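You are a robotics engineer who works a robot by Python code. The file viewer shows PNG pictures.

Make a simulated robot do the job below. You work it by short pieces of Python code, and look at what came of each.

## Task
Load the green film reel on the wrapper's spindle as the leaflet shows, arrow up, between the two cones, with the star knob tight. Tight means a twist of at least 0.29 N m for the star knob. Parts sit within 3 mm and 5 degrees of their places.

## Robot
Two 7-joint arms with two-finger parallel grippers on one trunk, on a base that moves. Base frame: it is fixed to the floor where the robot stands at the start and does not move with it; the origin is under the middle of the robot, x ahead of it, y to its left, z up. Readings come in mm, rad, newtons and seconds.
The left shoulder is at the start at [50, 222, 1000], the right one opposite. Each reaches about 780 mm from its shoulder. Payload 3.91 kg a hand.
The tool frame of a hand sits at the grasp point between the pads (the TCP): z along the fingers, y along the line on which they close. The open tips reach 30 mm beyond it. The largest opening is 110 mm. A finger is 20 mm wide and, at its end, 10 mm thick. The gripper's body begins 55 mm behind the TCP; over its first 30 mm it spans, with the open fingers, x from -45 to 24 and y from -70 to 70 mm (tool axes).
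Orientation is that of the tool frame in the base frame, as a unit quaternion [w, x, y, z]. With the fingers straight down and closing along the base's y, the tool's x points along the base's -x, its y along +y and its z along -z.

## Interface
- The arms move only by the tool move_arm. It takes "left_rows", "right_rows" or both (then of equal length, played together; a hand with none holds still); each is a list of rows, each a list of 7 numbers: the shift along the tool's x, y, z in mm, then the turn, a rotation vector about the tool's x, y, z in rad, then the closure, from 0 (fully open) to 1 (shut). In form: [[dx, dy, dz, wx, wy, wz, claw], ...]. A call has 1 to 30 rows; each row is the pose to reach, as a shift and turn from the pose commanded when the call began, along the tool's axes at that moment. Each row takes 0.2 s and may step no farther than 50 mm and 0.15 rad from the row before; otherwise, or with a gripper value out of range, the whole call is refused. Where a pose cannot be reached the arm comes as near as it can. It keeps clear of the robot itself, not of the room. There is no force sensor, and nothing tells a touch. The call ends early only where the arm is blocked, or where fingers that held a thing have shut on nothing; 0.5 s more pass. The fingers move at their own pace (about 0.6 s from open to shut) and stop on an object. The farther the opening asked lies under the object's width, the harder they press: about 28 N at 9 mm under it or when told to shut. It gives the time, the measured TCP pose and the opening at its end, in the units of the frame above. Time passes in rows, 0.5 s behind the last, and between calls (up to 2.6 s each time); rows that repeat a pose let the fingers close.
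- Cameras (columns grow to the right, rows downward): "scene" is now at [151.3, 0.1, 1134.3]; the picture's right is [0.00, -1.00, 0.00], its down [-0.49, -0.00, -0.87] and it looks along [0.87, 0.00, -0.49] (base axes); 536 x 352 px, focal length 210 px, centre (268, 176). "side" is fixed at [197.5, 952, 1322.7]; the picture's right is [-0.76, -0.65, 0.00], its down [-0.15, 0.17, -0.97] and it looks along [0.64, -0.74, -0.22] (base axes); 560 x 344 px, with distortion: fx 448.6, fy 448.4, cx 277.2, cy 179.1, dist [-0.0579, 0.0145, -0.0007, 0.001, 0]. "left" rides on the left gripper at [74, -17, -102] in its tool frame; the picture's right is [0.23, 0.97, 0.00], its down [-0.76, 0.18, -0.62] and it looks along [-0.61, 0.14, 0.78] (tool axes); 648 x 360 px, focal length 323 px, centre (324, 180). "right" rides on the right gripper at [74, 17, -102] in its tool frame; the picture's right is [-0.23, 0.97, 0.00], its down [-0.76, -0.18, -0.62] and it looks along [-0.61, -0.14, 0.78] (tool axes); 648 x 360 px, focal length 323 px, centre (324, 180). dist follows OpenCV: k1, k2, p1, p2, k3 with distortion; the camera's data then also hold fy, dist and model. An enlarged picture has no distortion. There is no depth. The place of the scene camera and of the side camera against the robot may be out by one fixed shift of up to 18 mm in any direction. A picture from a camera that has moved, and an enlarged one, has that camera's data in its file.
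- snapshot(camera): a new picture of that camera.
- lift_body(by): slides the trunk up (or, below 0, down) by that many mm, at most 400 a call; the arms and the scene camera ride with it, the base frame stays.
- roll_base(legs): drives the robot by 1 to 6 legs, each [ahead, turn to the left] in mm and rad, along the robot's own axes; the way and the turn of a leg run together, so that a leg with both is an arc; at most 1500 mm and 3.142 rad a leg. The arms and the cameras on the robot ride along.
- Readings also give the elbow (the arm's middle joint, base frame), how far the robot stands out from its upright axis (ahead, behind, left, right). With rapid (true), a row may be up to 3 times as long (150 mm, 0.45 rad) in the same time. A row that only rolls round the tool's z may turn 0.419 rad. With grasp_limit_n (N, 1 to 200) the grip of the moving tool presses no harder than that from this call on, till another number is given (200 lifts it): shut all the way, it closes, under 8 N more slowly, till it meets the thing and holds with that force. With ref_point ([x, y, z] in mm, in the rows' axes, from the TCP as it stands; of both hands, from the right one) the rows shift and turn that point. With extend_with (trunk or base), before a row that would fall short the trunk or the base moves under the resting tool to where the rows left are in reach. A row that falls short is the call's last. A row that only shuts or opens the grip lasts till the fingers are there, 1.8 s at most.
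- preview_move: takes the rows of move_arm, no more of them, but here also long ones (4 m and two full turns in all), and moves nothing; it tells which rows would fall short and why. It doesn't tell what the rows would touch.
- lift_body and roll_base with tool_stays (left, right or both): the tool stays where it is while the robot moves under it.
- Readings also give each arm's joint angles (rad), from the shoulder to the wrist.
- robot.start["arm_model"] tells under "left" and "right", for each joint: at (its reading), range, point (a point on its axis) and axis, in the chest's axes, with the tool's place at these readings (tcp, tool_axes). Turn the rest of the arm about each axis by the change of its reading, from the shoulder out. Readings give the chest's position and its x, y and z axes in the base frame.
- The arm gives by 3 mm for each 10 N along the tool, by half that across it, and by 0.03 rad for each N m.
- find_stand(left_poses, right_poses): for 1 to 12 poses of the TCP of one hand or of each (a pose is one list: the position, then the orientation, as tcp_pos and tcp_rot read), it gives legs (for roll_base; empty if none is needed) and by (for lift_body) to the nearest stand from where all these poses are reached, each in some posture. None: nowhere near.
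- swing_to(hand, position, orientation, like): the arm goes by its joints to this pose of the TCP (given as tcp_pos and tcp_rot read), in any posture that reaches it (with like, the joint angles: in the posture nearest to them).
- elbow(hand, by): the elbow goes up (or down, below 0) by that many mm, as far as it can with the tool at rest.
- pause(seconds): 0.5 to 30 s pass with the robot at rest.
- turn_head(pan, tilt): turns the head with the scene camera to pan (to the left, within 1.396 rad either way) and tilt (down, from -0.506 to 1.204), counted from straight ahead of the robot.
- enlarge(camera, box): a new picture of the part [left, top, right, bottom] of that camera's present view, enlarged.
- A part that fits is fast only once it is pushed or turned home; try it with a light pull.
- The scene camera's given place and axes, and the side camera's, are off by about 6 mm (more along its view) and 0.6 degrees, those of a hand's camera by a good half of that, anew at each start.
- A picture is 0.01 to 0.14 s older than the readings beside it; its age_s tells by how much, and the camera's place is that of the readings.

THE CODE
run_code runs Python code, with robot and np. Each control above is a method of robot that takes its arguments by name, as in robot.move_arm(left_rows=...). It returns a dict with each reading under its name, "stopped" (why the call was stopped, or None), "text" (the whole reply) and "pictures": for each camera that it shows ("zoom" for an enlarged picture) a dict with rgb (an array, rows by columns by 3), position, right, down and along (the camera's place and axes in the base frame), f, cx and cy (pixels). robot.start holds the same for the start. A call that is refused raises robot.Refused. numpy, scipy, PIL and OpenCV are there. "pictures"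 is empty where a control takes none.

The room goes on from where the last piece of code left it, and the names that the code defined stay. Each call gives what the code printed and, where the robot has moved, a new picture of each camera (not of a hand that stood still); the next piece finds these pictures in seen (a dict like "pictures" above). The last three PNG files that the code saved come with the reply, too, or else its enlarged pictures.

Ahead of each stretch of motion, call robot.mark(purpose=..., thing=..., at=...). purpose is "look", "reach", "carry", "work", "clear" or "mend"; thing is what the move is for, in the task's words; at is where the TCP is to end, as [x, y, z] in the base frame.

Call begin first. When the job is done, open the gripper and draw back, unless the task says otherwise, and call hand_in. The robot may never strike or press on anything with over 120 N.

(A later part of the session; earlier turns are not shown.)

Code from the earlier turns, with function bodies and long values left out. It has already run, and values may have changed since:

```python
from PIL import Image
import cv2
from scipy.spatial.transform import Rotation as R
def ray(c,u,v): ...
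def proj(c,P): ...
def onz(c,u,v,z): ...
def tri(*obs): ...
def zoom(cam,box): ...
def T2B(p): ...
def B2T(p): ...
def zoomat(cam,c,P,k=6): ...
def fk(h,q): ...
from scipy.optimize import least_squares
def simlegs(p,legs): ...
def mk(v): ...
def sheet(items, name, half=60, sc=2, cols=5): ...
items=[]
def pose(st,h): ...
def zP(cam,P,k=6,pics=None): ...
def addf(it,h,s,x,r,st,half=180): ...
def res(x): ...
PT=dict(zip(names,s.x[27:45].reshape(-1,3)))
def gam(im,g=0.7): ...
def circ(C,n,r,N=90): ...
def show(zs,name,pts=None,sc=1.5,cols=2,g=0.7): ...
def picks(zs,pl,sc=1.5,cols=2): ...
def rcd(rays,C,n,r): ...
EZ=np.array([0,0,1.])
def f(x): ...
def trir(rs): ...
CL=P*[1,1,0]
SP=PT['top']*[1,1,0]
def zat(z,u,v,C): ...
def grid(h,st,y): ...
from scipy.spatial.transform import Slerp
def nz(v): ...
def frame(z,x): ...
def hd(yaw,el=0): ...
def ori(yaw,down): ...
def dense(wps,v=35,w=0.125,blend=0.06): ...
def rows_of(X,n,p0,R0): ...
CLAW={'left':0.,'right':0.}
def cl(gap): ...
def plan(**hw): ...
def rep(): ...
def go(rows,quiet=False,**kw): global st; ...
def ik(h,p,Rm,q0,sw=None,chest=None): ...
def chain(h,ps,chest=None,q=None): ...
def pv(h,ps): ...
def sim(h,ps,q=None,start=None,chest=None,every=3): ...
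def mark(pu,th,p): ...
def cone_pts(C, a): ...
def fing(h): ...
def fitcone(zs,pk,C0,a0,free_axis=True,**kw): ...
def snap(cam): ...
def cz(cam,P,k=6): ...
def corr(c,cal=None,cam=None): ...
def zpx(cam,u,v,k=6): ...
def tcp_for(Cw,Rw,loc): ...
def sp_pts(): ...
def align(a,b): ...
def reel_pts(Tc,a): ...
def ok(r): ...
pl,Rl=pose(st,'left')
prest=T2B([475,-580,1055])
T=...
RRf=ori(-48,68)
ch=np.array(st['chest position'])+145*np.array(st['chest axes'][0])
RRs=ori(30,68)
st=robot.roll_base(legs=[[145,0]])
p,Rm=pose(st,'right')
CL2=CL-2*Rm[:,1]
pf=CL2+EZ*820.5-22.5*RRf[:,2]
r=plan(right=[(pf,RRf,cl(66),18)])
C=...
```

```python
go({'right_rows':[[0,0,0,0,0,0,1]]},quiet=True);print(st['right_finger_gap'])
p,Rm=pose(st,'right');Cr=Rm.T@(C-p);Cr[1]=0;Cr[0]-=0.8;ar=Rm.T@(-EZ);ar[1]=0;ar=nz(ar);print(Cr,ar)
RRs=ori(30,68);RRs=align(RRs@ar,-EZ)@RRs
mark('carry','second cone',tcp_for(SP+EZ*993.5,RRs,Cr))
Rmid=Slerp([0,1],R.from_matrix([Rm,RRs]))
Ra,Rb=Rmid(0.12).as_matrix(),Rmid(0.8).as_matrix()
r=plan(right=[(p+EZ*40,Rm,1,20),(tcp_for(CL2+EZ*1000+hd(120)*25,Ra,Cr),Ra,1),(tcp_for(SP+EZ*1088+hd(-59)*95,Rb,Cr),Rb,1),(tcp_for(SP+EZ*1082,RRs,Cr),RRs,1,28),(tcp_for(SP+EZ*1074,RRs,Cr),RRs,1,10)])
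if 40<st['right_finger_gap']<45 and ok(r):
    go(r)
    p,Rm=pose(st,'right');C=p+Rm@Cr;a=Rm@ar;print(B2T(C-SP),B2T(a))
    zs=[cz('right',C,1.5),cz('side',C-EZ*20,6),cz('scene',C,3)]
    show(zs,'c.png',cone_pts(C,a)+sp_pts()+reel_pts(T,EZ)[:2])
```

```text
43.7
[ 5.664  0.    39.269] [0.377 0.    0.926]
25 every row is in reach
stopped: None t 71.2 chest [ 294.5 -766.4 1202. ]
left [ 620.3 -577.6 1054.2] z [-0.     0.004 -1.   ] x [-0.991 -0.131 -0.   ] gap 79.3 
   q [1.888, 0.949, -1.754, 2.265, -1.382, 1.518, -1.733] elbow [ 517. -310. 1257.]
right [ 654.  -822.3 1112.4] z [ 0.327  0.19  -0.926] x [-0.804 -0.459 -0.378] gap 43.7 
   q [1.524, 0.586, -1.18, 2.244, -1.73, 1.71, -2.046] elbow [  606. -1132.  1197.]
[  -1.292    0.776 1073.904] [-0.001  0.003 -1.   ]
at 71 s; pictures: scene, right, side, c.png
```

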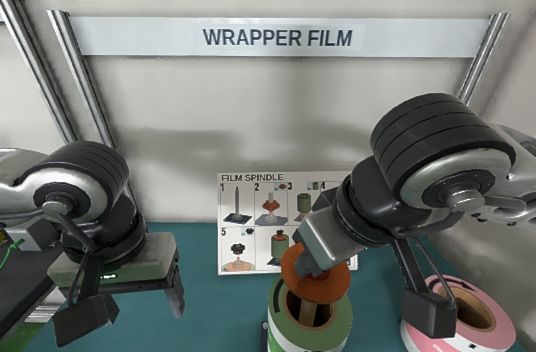

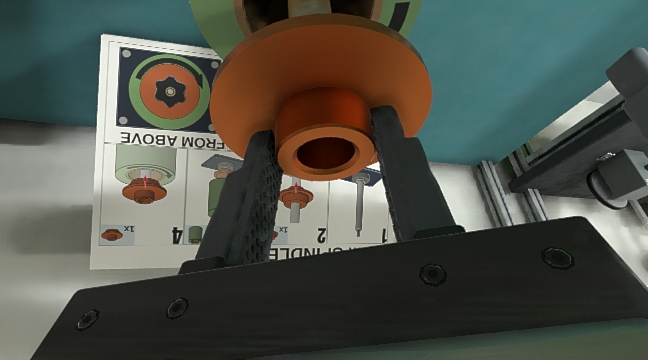

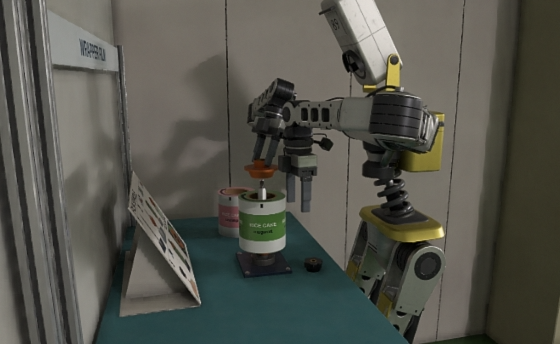

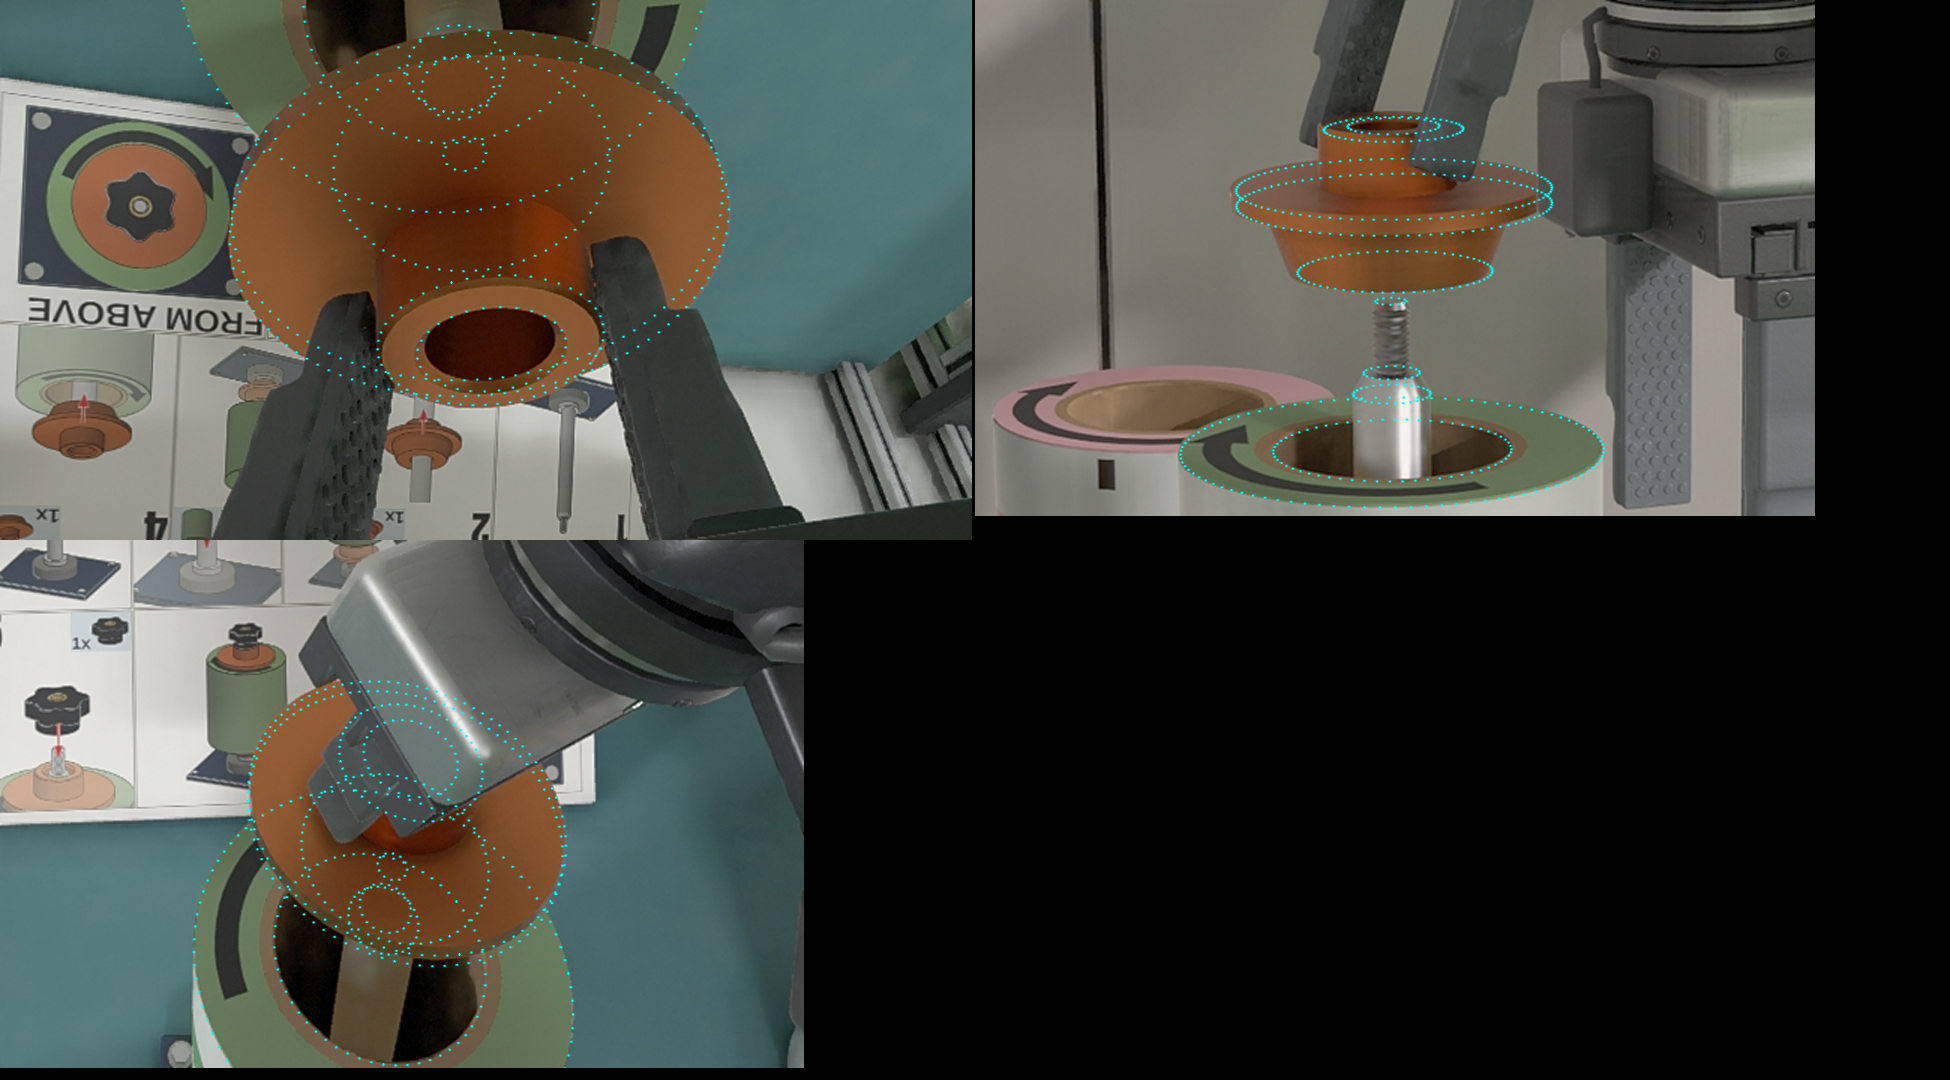

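```python
d=T2B([0,-1.3,0])
r=plan(right=[(p+d-EZ*22,Rm,1,14),(p+d-EZ*82,Rm,1,10)])
if ok(r):
    go(r)
    p,Rm=pose(st,'right');C=p+Rm@Cr;a=Rm@ar;print(B2T(C-SP),B2T(a))
    zs=[cz('right',C,1.5),cz('side',C,6),cz('side',PT['knob'],6),cz('left',PT['knob'],2)]
    show(zs,'c.png',cone_pts(SP+EZ*993,-EZ)[:3]+sp_pts()[:1]+[circ(PT['knob'],EZ,9,20)])
```

```text
10 every row is in reach
stopped: None t 73.5 chest [ 292.7 -763.8 1201.9]
left [ 619.7 -577.1 1054.3] z [ 0.002  0.004 -1.   ] x [-0.991 -0.131 -0.002] gap 79.3 
   q [1.888, 0.949, -1.754, 2.265, -1.382, 1.518, -1.733] elbow [ 517. -310. 1257.]
right [ 655.5 -823.3 1033.1] z [ 0.327  0.196 -0.924] x [-0.802 -0.46  -0.382] gap 43.6 
   q [1.354, 0.635, -1.328, 2.299, -1.977, 1.588, -2.049] elbow [  594. -1144.  1154.]
[  0.324   0.063 994.643] [ 0.001  0.009 -1.   ]
at 74 s; pictures: scene, right, side, c.png
```

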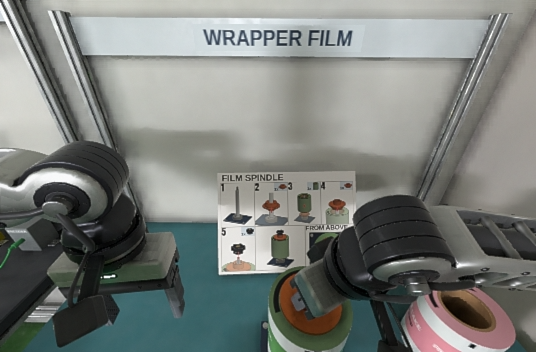

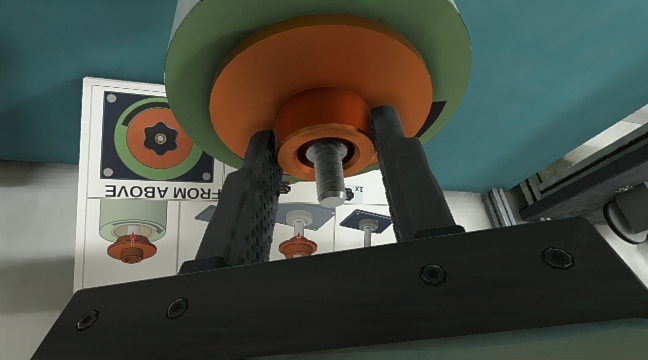

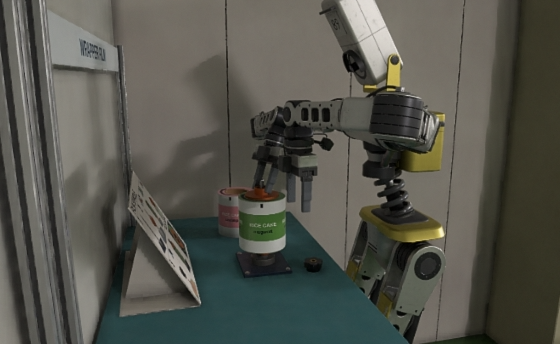

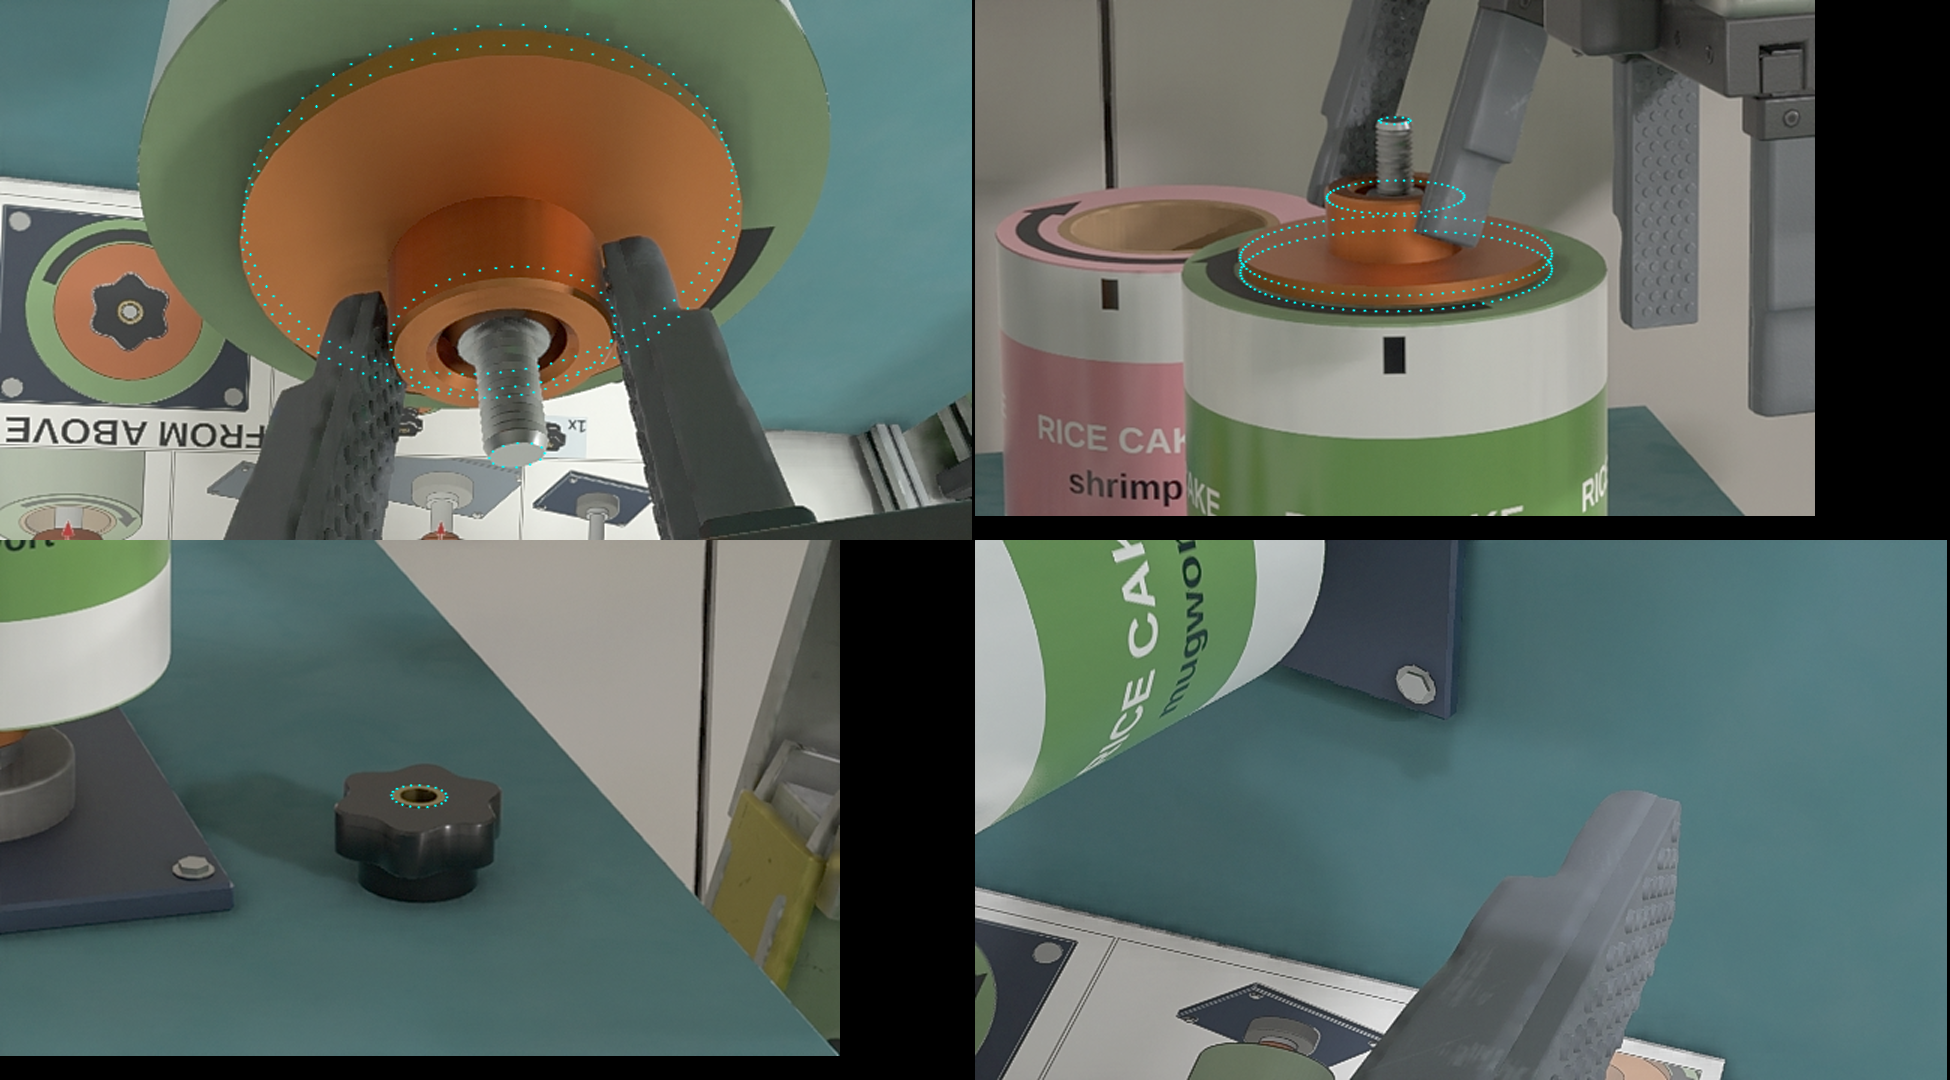

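```python
def rect(z,Cc,ex,ey,half=40,s=6):
    g=np.arange(-half,half,1/s)+.5/s;U,V=np.meshgrid(g,g)
    Pw=Cc+U[...,None]*ex+V[...,None]*ey;uv=proj(corr(z),Pw.reshape(-1,3)).reshape(*U.shape,2).astype(np.float32)-.5
    im=gam(cv2.remap(np.ascontiguousarray(z['rgb']),uv[...,0],uv[...,1],cv2.INTER_CUBIC),.55);m=half*s
    for r_ in(9,21.5,27.5): cv2.circle(im,(m,m),int(r_*s),(0,255,255),1)
    cv2.line(im,(m,0),(m,2*m),(255,0,0),1);cv2.line(im,(0,m),(2*m,m),(255,0,0),1)
    return im
Image.fromarray(np.hstack([rect(z,PT['knob'],hd(-90),hd(180)) for z in(items[4][1],items[9][1],zs[2])])).save('k.png')
```

```text
at 74 s; pictures: k.png
```

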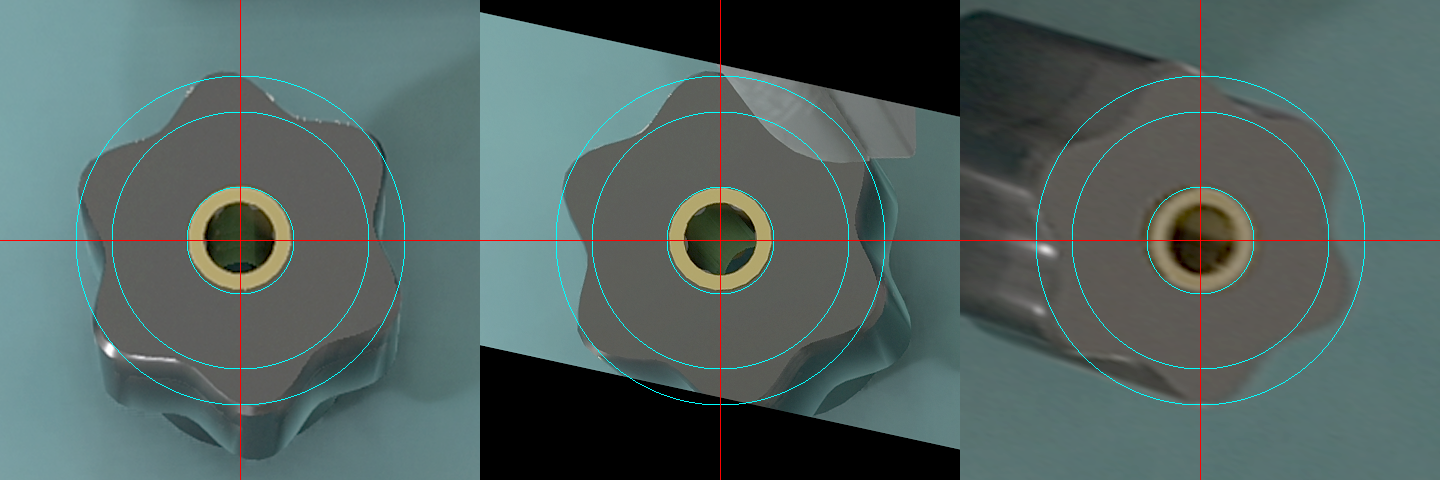

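```python
KN=PT['knob']*[1,1,0]
Rk=ori(66,90);pk=KN+EZ*820.5
p,Rm=pose(st,'right');pl,Rl=pose(st,'left')
prr=T2B([610,-1060,1085]);RRr=ori(10,72)
mark('clear','second cone',prr)
go({'right_rows':[[0,0,0,0,0,0,cl(72)]]},quiet=True)
rr=plan(right=[(p-62*Rm[:,2],Rm,cl(72),25),(prr,RRr,cl(72))])['right_rows']
rl=plan(left=[(KN+EZ*1000+hd(120)*55,ori(45,90),cl(76)),(pk+EZ*100,Rk,cl(76)),(pk+EZ*42,Rk,cl(76),25)])['left_rows']
n=max(len(rr),len(rl));rr+=[rr[-1]]*(n-len(rr));rl+=[rl[-1]]*(n-len(rl))
HP=np.array([[x,y,z] for x in(-24,24) for y in(-60,0,60) for z in(-55,-100)]+[[-45,0,-65],[-45,0,-100],[100,0,-115],[80,-35,-110],[80,35,-110]]+[[0,y,z] for y in(-52,52) for z in(30,0,-30)]+[[45*np.cos(t),45*np.sin(t),z] for t in np.arange(0,6.28,.785) for z in(-140,-190,-220)])
def hp(p0,R0,w): return p0+R0@w[:3]+HP@(R0@R.from_rotvec(w[3:6]).as_matrix()).T
from scipy.spatial.distance import cdist
dm=min(cdist(hp(p,Rm,np.array(a_)),hp(pl,Rl,np.array(b_))).min() for a_,b_ in zip(rr,rl))
Pa=np.vstack([hp(pl,Rl,np.array(b_)) for b_ in rl]);Pa=Pa[Pa[:,2]<1005];dr=np.linalg.norm((Pa-SP)[:,:2],axis=1).min()-68
print('hand gap',dm,'reel gap',dr)
r={'left_rows':rl,'right_rows':rr}
mark('reach','star knob',pk)
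if dm>40 and dr>12 and ok(r):
    go(r)
    zs=[cz('left',PT['knob'],2),cz('side',PT['knob']+EZ*30,5),cz('side',SP+EZ*1000,6),cz('scene',SP+EZ*1000,4)]
    show(zs,'c.png',cone_pts(SP+EZ*993,-EZ)[:3]+sp_pts()[:1]+[circ(PT['knob'],EZ,9,20),np.array([PT['knob']+28*hd(6+60*i) for i in range(6)])]+fing('left'))
```

```text
hand gap 102.67492773439305 reel gap 26.41600482018626
14 every row is in reach
stopped: None t 78.1 chest [ 294.4 -765.8 1199.8]
left [ 527.8 -746.9  863.4] z [-0.002 -0.    -1.   ] x [-0.408 -0.913  0.001] gap 76.5 
   q [1.478, 0.178, -2.068, 2.152, -1.948, 1.204, 0.063] elbow [ 635. -503. 1165.]
right [  609.1 -1058.8  1082.1] z [ 0.307  0.055 -0.95 ] x [-0.937 -0.158 -0.312] gap 72.1 
   q [1.33, 1.588, -1.03, 2.48, -1.543, 1.518, -2.395] elbow [  366. -1287.  1205.]
at 78 s; pictures: scene, right, left, side, c.png
```

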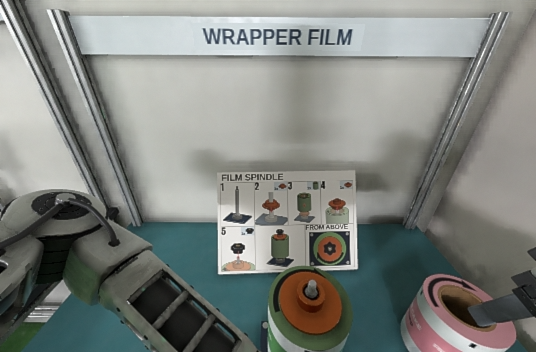

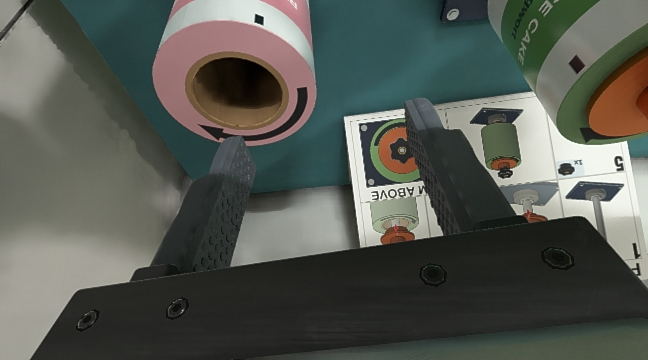

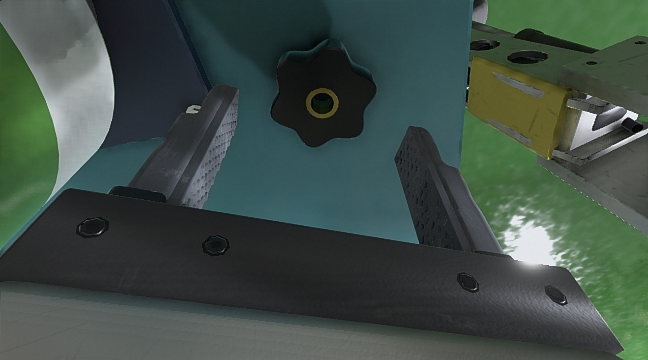

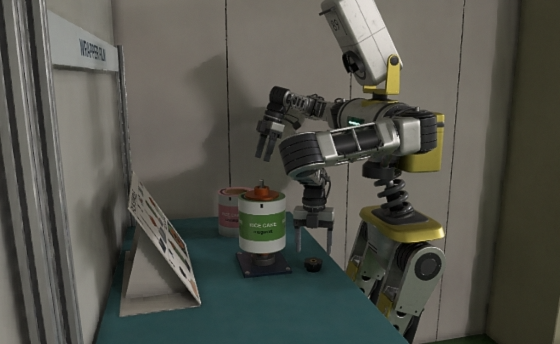

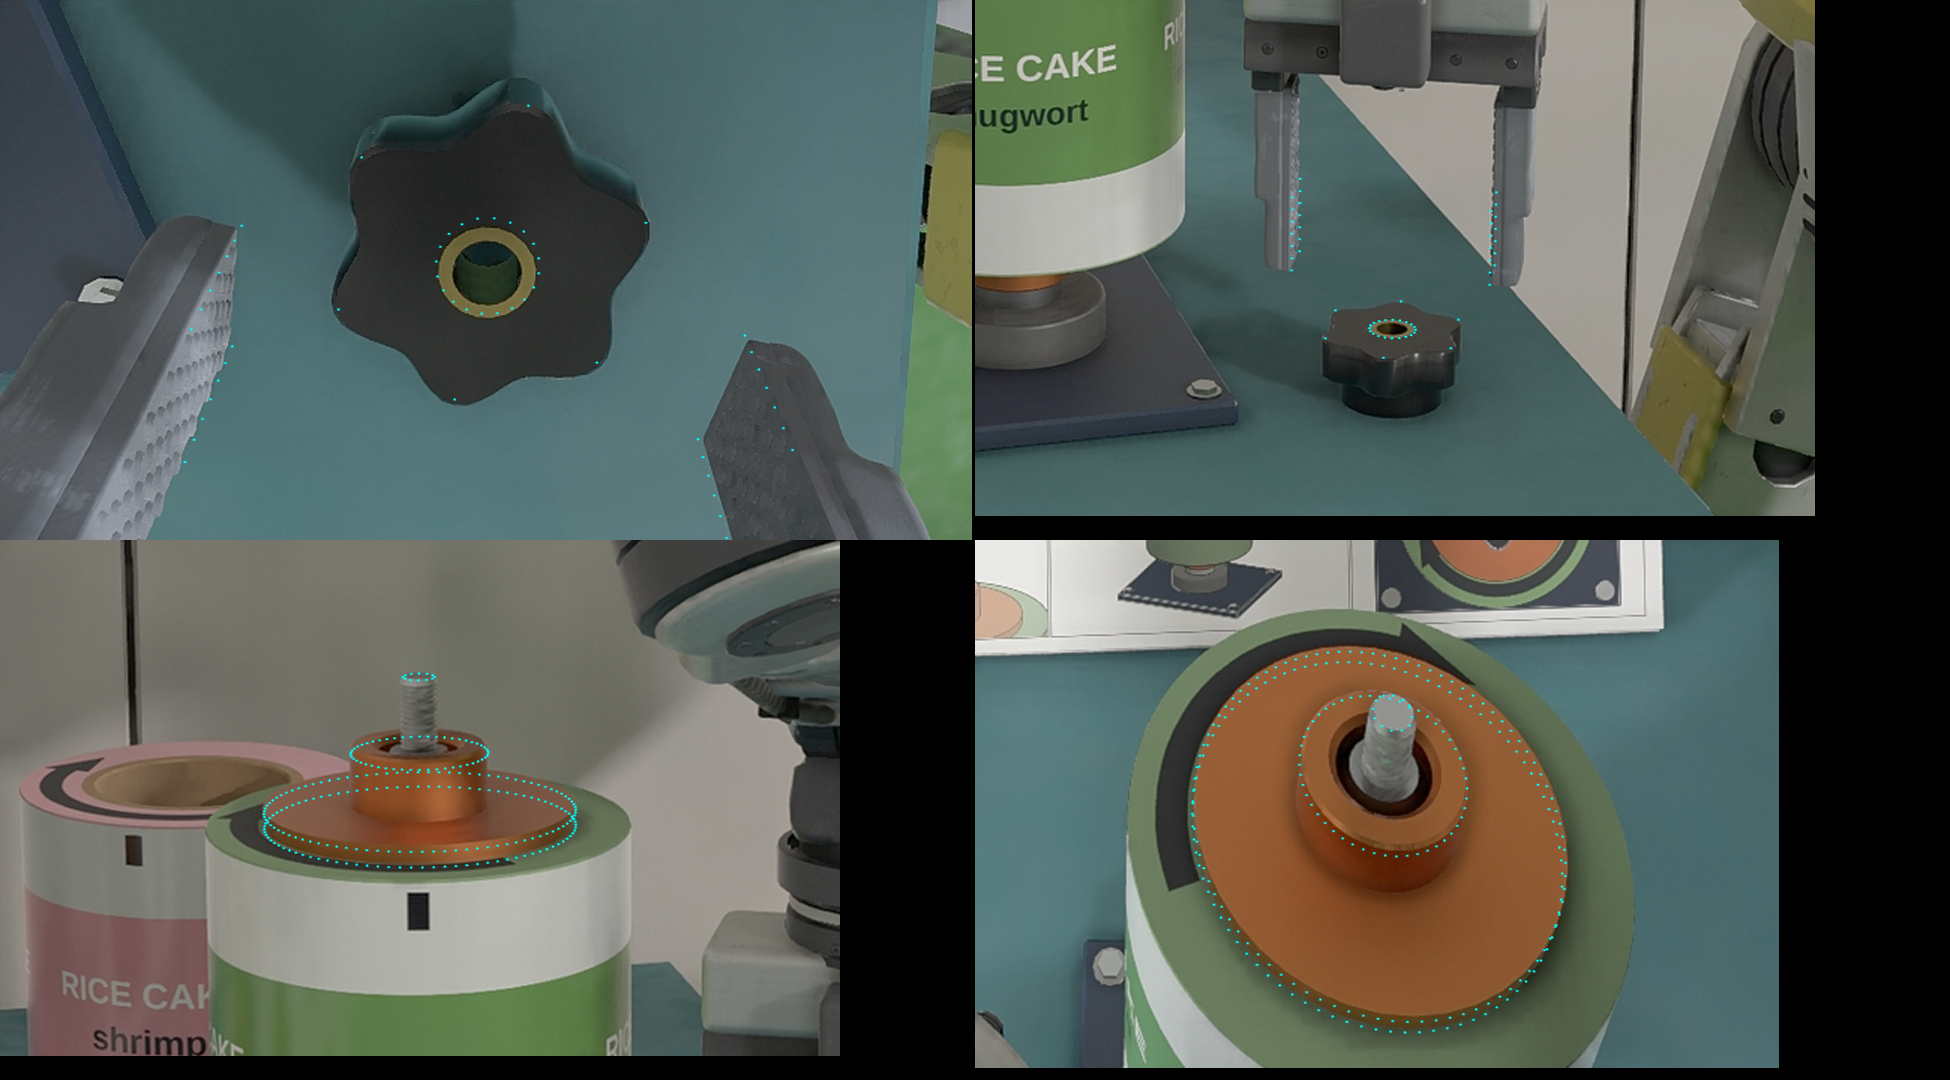

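```python
pl,Rl=pose(st,'left')
pk=KN+EZ*820.5-0.9*Rl[:,0]
r=plan(left=[(pk,Rl,cl(68),18)]);go(r,quiet=True)
z0=cz('left',PT['knob'],2)
def brass(z):
    im=z['rgb'].astype(float);r_,g,b=im[...,0],im[...,1],im[...,2]
    m=((r_>1.35*b+8)&(g>1.25*b+5)&(g>0.72*r_)&(g<1.02*r_)&(r_>45)).astype(np.uint8)
    m=cv2.morphologyEx(m,cv2.MORPH_OPEN,np.ones((3,3)))
    cs,_=cv2.findContours(m,cv2.RETR_EXTERNAL,cv2.CHAIN_APPROX_NONE)
    cs=[c for c in cs if len(c)>40 and np.linalg.norm(c[:,0].mean(0)-[324,180])<170]
    c=max(cs,key=cv2.contourArea);return c[:,0]+.5
cb=brass(z0);Pb=np.array([onz(corr(z0),u,v,808) for u,v in cb]).mean(0);pl,Rl=pose(st,'left');e=Rl.T@(Pb-pl);print(e)
if np.abs(e[:2]).max()<2.5:
    go({'left_rows':[[0,0,0,0,0,0,1]]})
pl,Rl=pose(st,'left')
zs=[z0,cz('left',PT['knob'],2),cz('side',PT['knob'],6)]
show(zs,'c.png',[circ(pl+Rl@[0,0,12.5],EZ,8.7,20)]+fing('left'))
```

```text
[ 0.727  0.808 12.   ]
stopped: None t 80.5 chest [ 294.4 -765.8 1200. ]
left [ 527.8 -746.7  819.8] z [-0.002  0.002 -1.   ] x [-0.408 -0.913 -0.001] gap 55.0 
   q [1.398, 0.154, -2.152, 2.058, -2.042, 1.14, 0.054] elbow [ 630. -506. 1136.]
right [  609.2 -1058.8  1082.1] z [ 0.307  0.055 -0.95 ] x [-0.937 -0.158 -0.312] gap 72.1 
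   q [1.33, 1.588, -1.03, 2.48, -1.545, 1.517, -2.393] elbow [  366. -1287.  1205.]
at 81 s; pictures: scene, left, side, c.png
```

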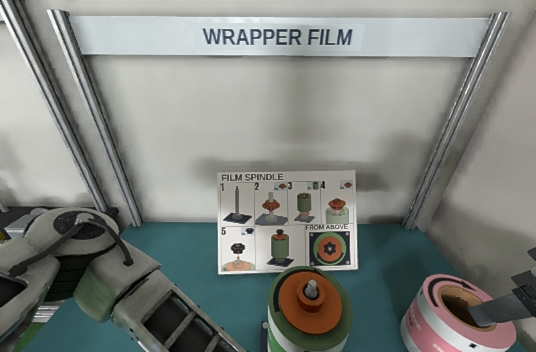

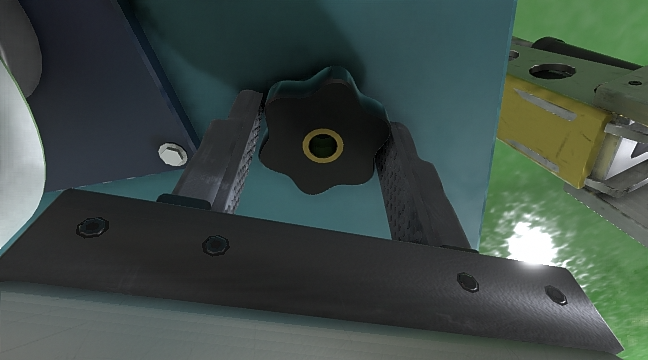

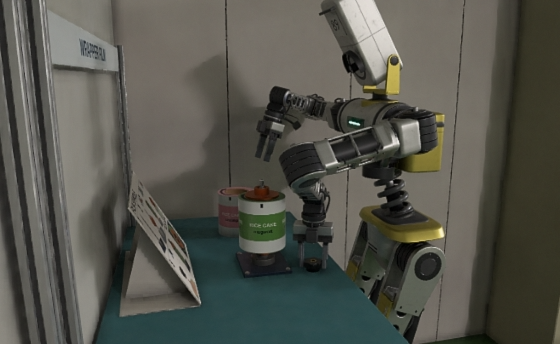

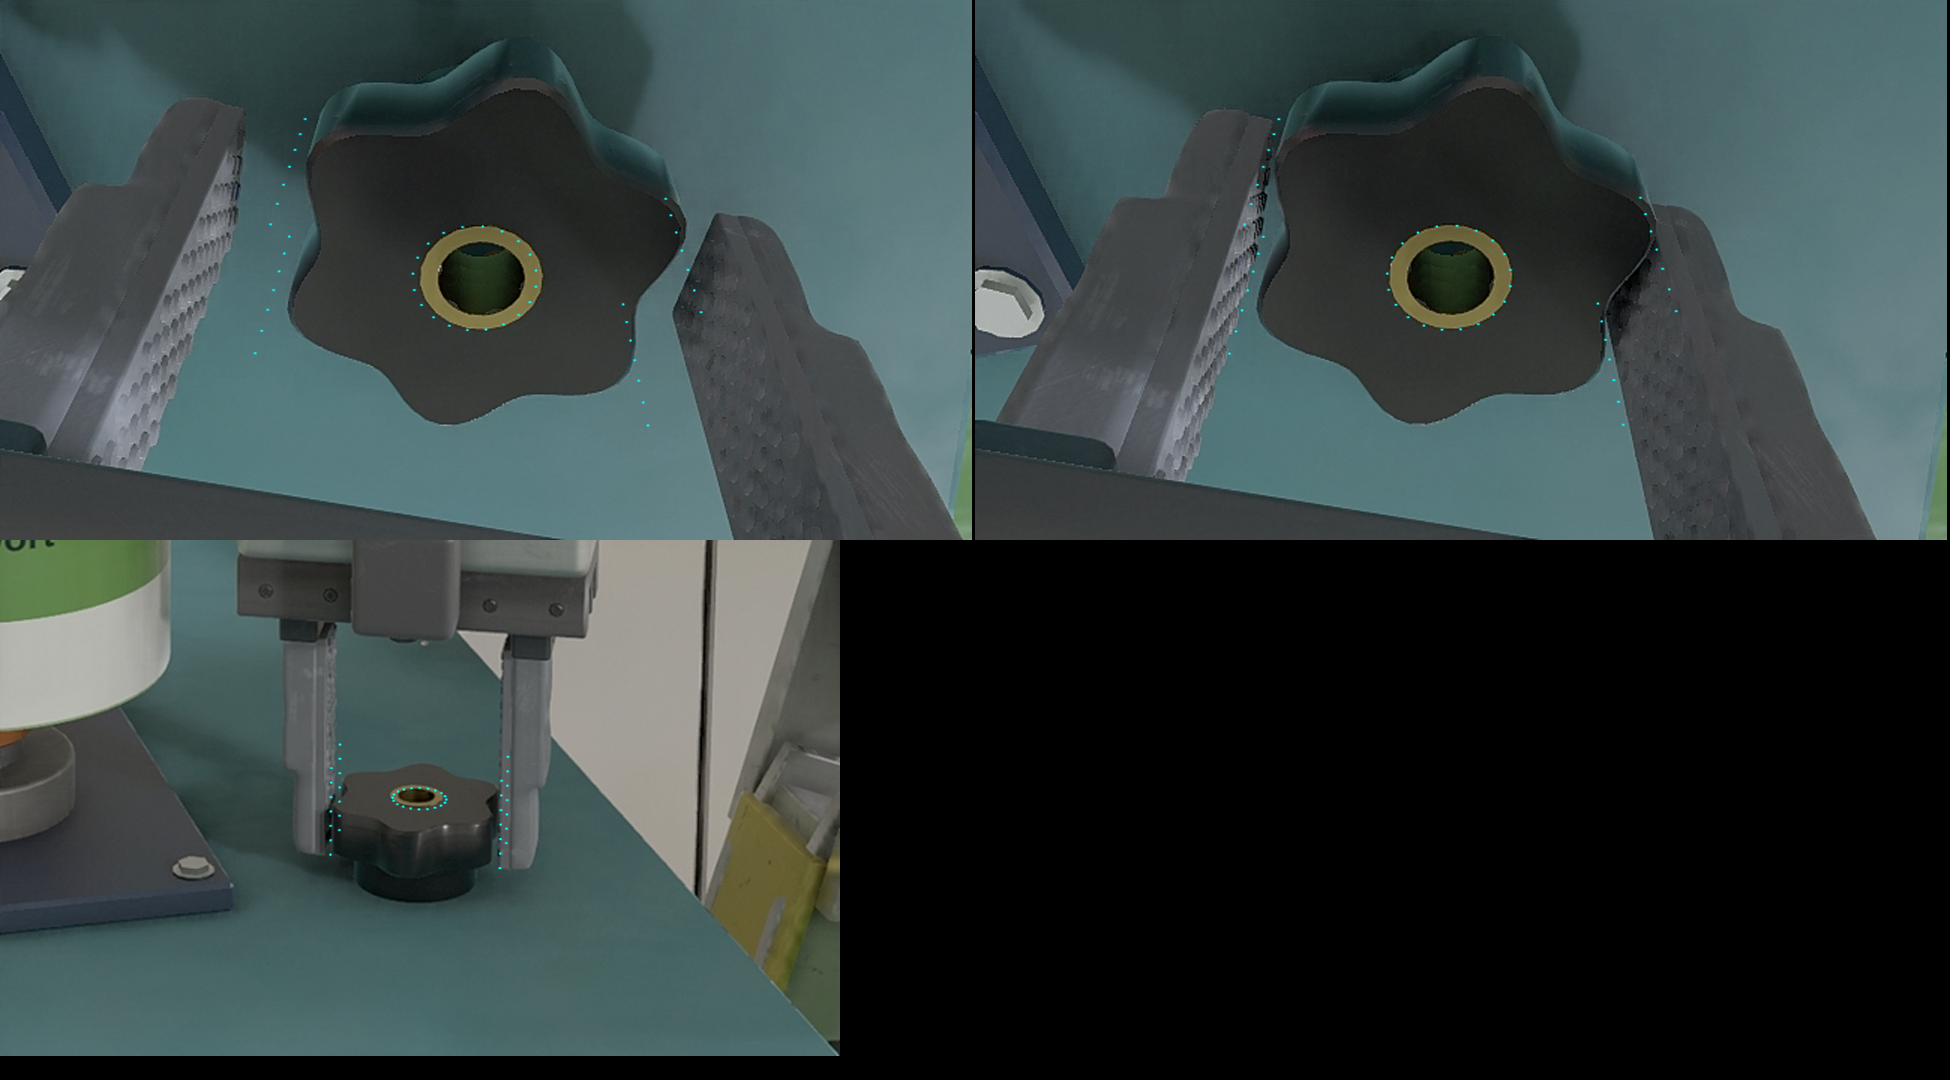

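```python
def knob_in_tool(zt=12.3):
    pl,Rl=pose(st,'left');z=cz('left',pl+Rl@[0,0,zt],2);c=corr(z);cb=brass(z)
    rs=[ray(c,u,v) for u,v in cb[::3]];o=Rl.T@(rs[0][0]-pl);ds=np.array([Rl.T@d for _,d in rs])
    def f(x):
        X=o+ds*((x[2]-o[2])/ds[:,2])[:,None];return np.linalg.norm(X[:,:2]-x[:2],axis=1)-8.5
    s=least_squares(f,[0,0,zt],loss='soft_l1',f_scale=.1);return s.x,z
k0,_=knob_in_tool();print(k0)
Kl=np.array([0.4,0,40.3])
Rs=ori(216,90)
mark('carry','star knob',tcp_for(SP+EZ*1039,Rs,Kl))
r=plan(left=[(KN+EZ*960,ori(72,90),1,35),(KN+EZ*1092+hd(-28)*12,ori(135,90),1),(SP+EZ*1097,ori(212,90),1),(tcp_for(SP+EZ*1046,Rs,Kl),Rs,1,8)],w=0.14)
if ok(r):
    go(r)
    def knob_pts():
        pl,Rl=pose(st,'left');zt=Rl[:,2];B=pl+Rl@Kl
        return [circ(B,zt,18,40),circ(B-28*zt,zt,8.6,20)]
    def top_pts(): return cone_pts(SP+EZ*994.6,-EZ)[:1]+[circ(SP+EZ*1016.2,EZ,22,50)]+sp_pts()[:1]
    pl,Rl=pose(st,'left');print(B2T(pl+Rl@Kl-SP),knob_in_tool()[0])
    V=SP+EZ*1040
    zs=[cz('left',V,1.5),cz('side',V,6),cz('scene',V,4)]
    show(zs,'c.png',knob_pts()+top_pts())
```

```text
[ 0.081  0.196 12.717]
27 every row is in reach
stopped: None t 86.1 chest [ 294.5 -765.8 1199.8]
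left [ 661.3 -818.1 1086.3] z [ 0.002 -0.002 -1.   ] x [0.811 0.585 0.   ] gap 55.0 
   q [1.984, 0.077, -1.759, 1.639, -1.166, 1.4, 2.098] elbow [ 617. -537. 1318.]
right [  609.2 -1058.8  1082.1] z [ 0.307  0.055 -0.95 ] x [-0.937 -0.158 -0.312] gap 72.1 
   q [1.33, 1.587, -1.03, 2.48, -1.543, 1.518, -2.393] elbow [  366. -1287.  1205.]
[  -1.832    0.249 1046.   ] [ 0.058  0.184 12.814]
at 86 s; pictures: scene, left, side, c.png
```

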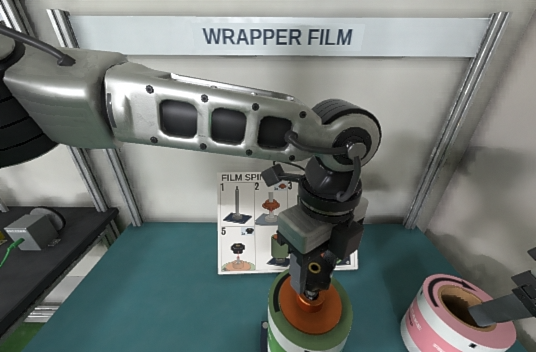

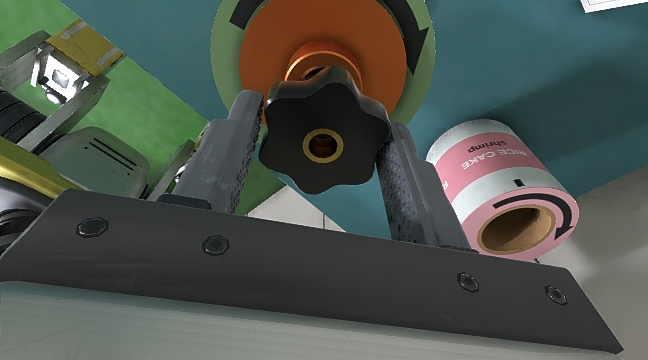

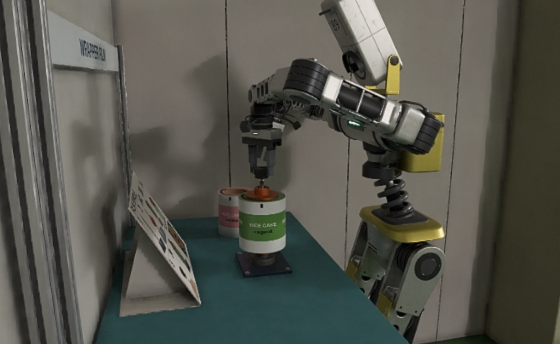

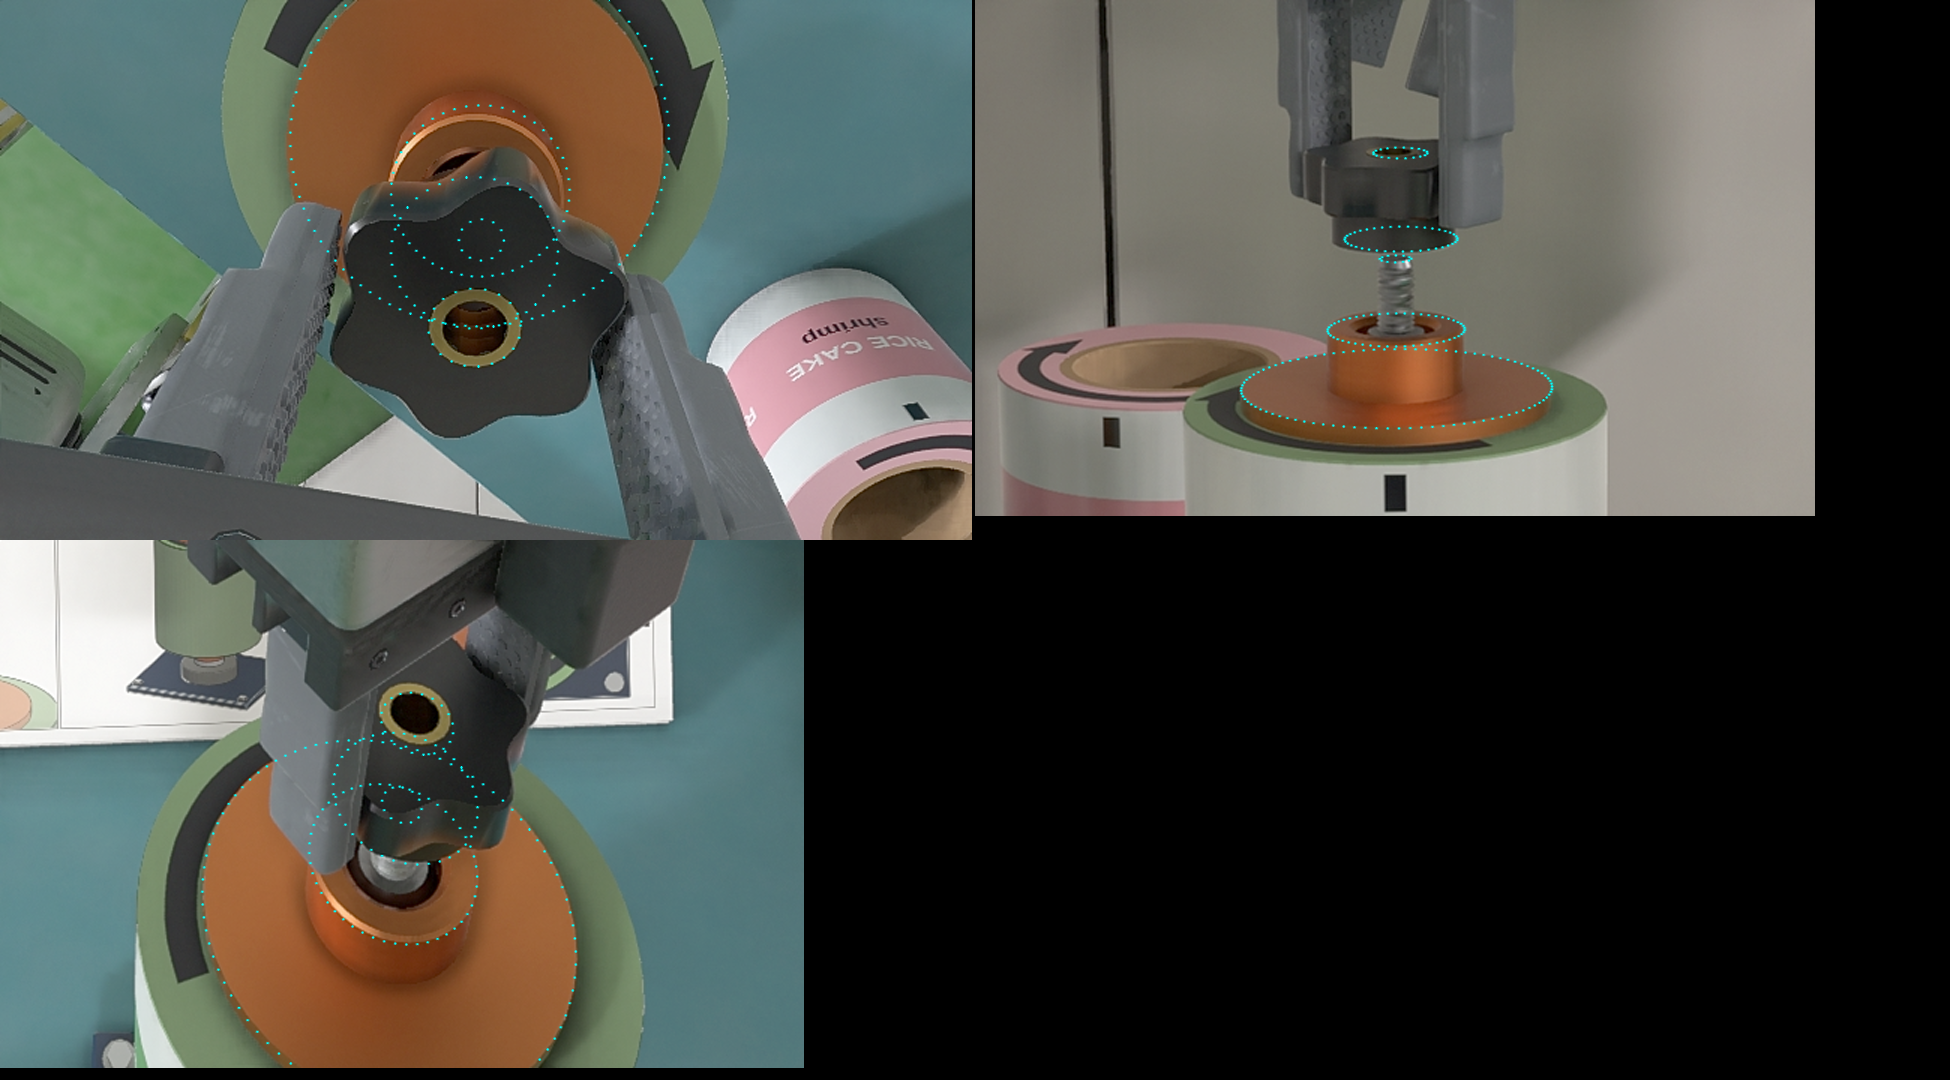

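```python
SBOX=None
def sidez():
    return cz('side',SP+EZ*1040,6)
HIST=[sidez()]
def sidestrip(n=6):
    ims=[gam(cv2.resize(z['rgb'][70:260,195:375],None,fx=3,fy=3,interpolation=cv2.INTER_CUBIC),.55) for z in HIST[-n:]]
    c=corr(HIST[-1]);dn=nz((c['position']-SP)*[1,1,0])
    for im in ims:
        for zz in range(1015,1051,5):
            u,v=proj(c,SP+dn*20+EZ*zz);y=int((v-70)*3);cv2.line(im,(int((u-195)*3)-8,y),(int((u-195)*3)+8,y),(0,255,255),1);cv2.putText(im,str(zz),(2,y+4),0,.4,(255,255,0),1)
    while len(ims)%3: ims.append(ims[0]*0)
    Image.fromarray(np.vstack([np.hstack(ims[i:i+3]) for i in range(0,len(ims),3)])).save('s.png')
def brief():
    pl,Rl=pose(st,'left');print('t',st['clock'],st['stopped'],'tcp',B2T(pl-SP).round(1),'tilt',B2T(Rl[:,2])[:2],'J7',st['left_joint angles'][6],'gap',st['left_finger_gap'],st.get("left joints allow a turn about the tool's z of"))
go({'left_rows':[[0,.3,z_,0,0,0,1] for z_ in(2.5,5,7,8.5,10)]},quiet=True);brief();print(knob_in_tool()[0]);HIST.append(sidez());sidestrip()
```

```text
t 87.4 None tcp [  -0.3    0.3 1077.3] tilt [ 0.001 -0.006] J7 2.1 gap 55.0 [5.061, -1.571]
[-0.052  0.236 12.986]
at 87 s; pictures: scene, left, side, s.png
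```

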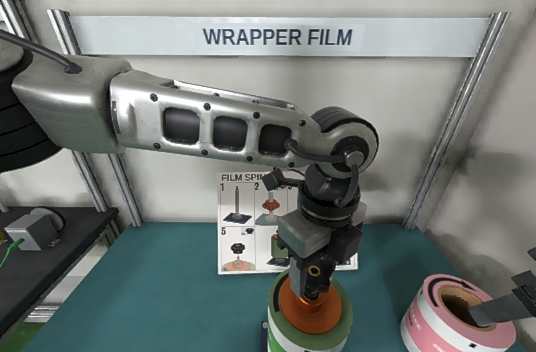

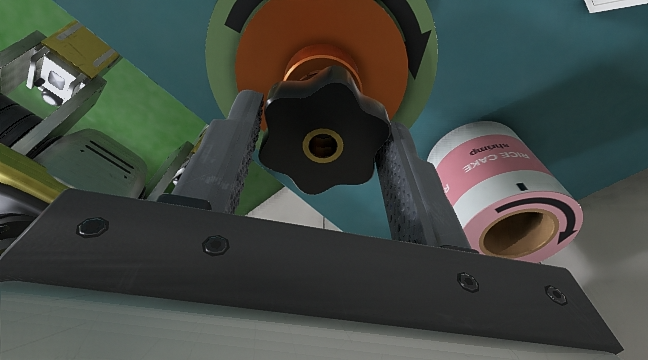

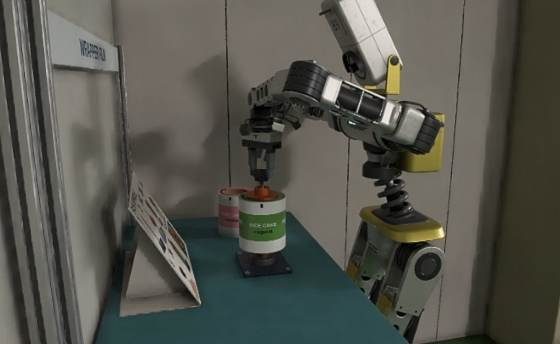

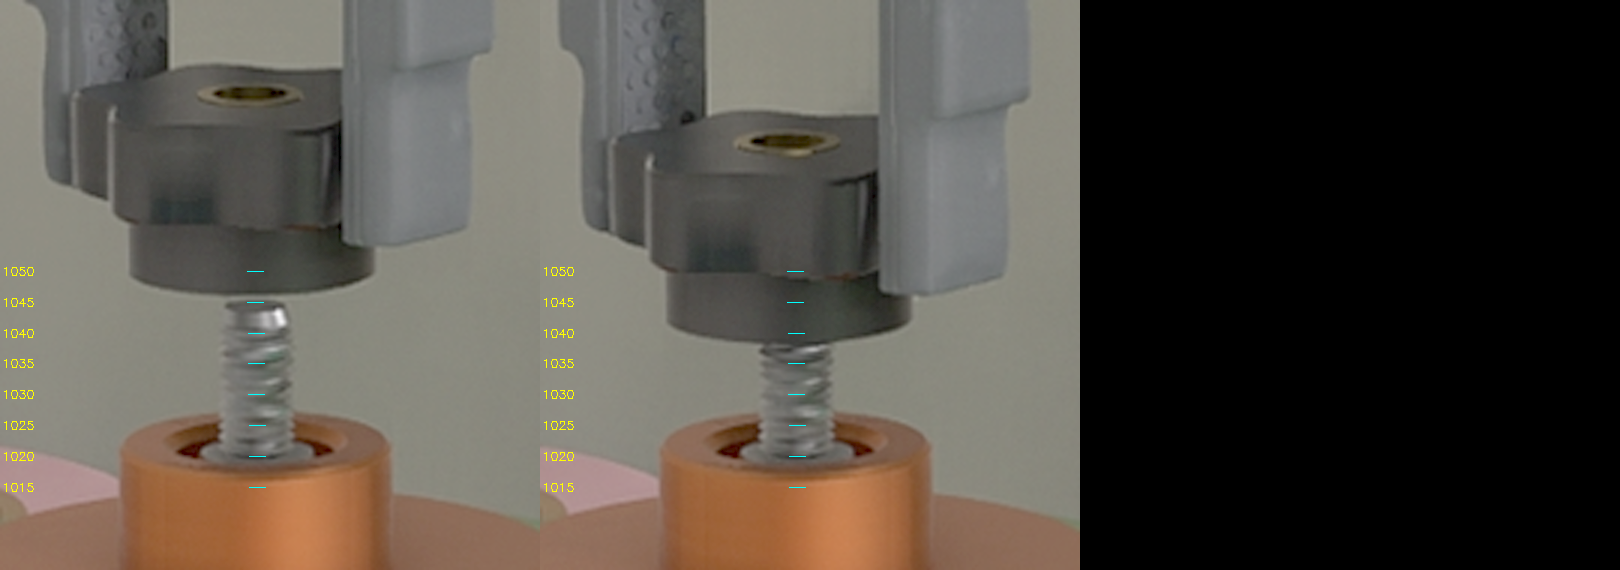

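```python
def prof(n,ramp=2):
    w=np.ones(n)
    for i in range(min(ramp,n//2)): w[i]=w[-1-i]=(i+1)/(ramp+1)
    return np.cumsum(w)/w.sum()
mark('work','star knob',SP+EZ*1058)
rows=[[-.7,-.7,0.5,0,0,0,1]]+[[-.7,-.7,float(1+1.6*s_),0,0,float(4.9*s_),1] for s_ in prof(17)]
r={'left_rows':rows}
if ok(r):
    go(r,quiet=True);brief();print(knob_in_tool()[0]);HIST.append(sidez());sidestrip()
```

```text
18 every row is in reach
t 91.4 None tcp [  -1.6    0.1 1073.7] tilt [ 0.005 -0.001] J7 -2.717 gap 55.0 [0.175, -6.283]
[ 0.163  0.192 12.685]
at 91 s; pictures: scene, left, side, s.png
```

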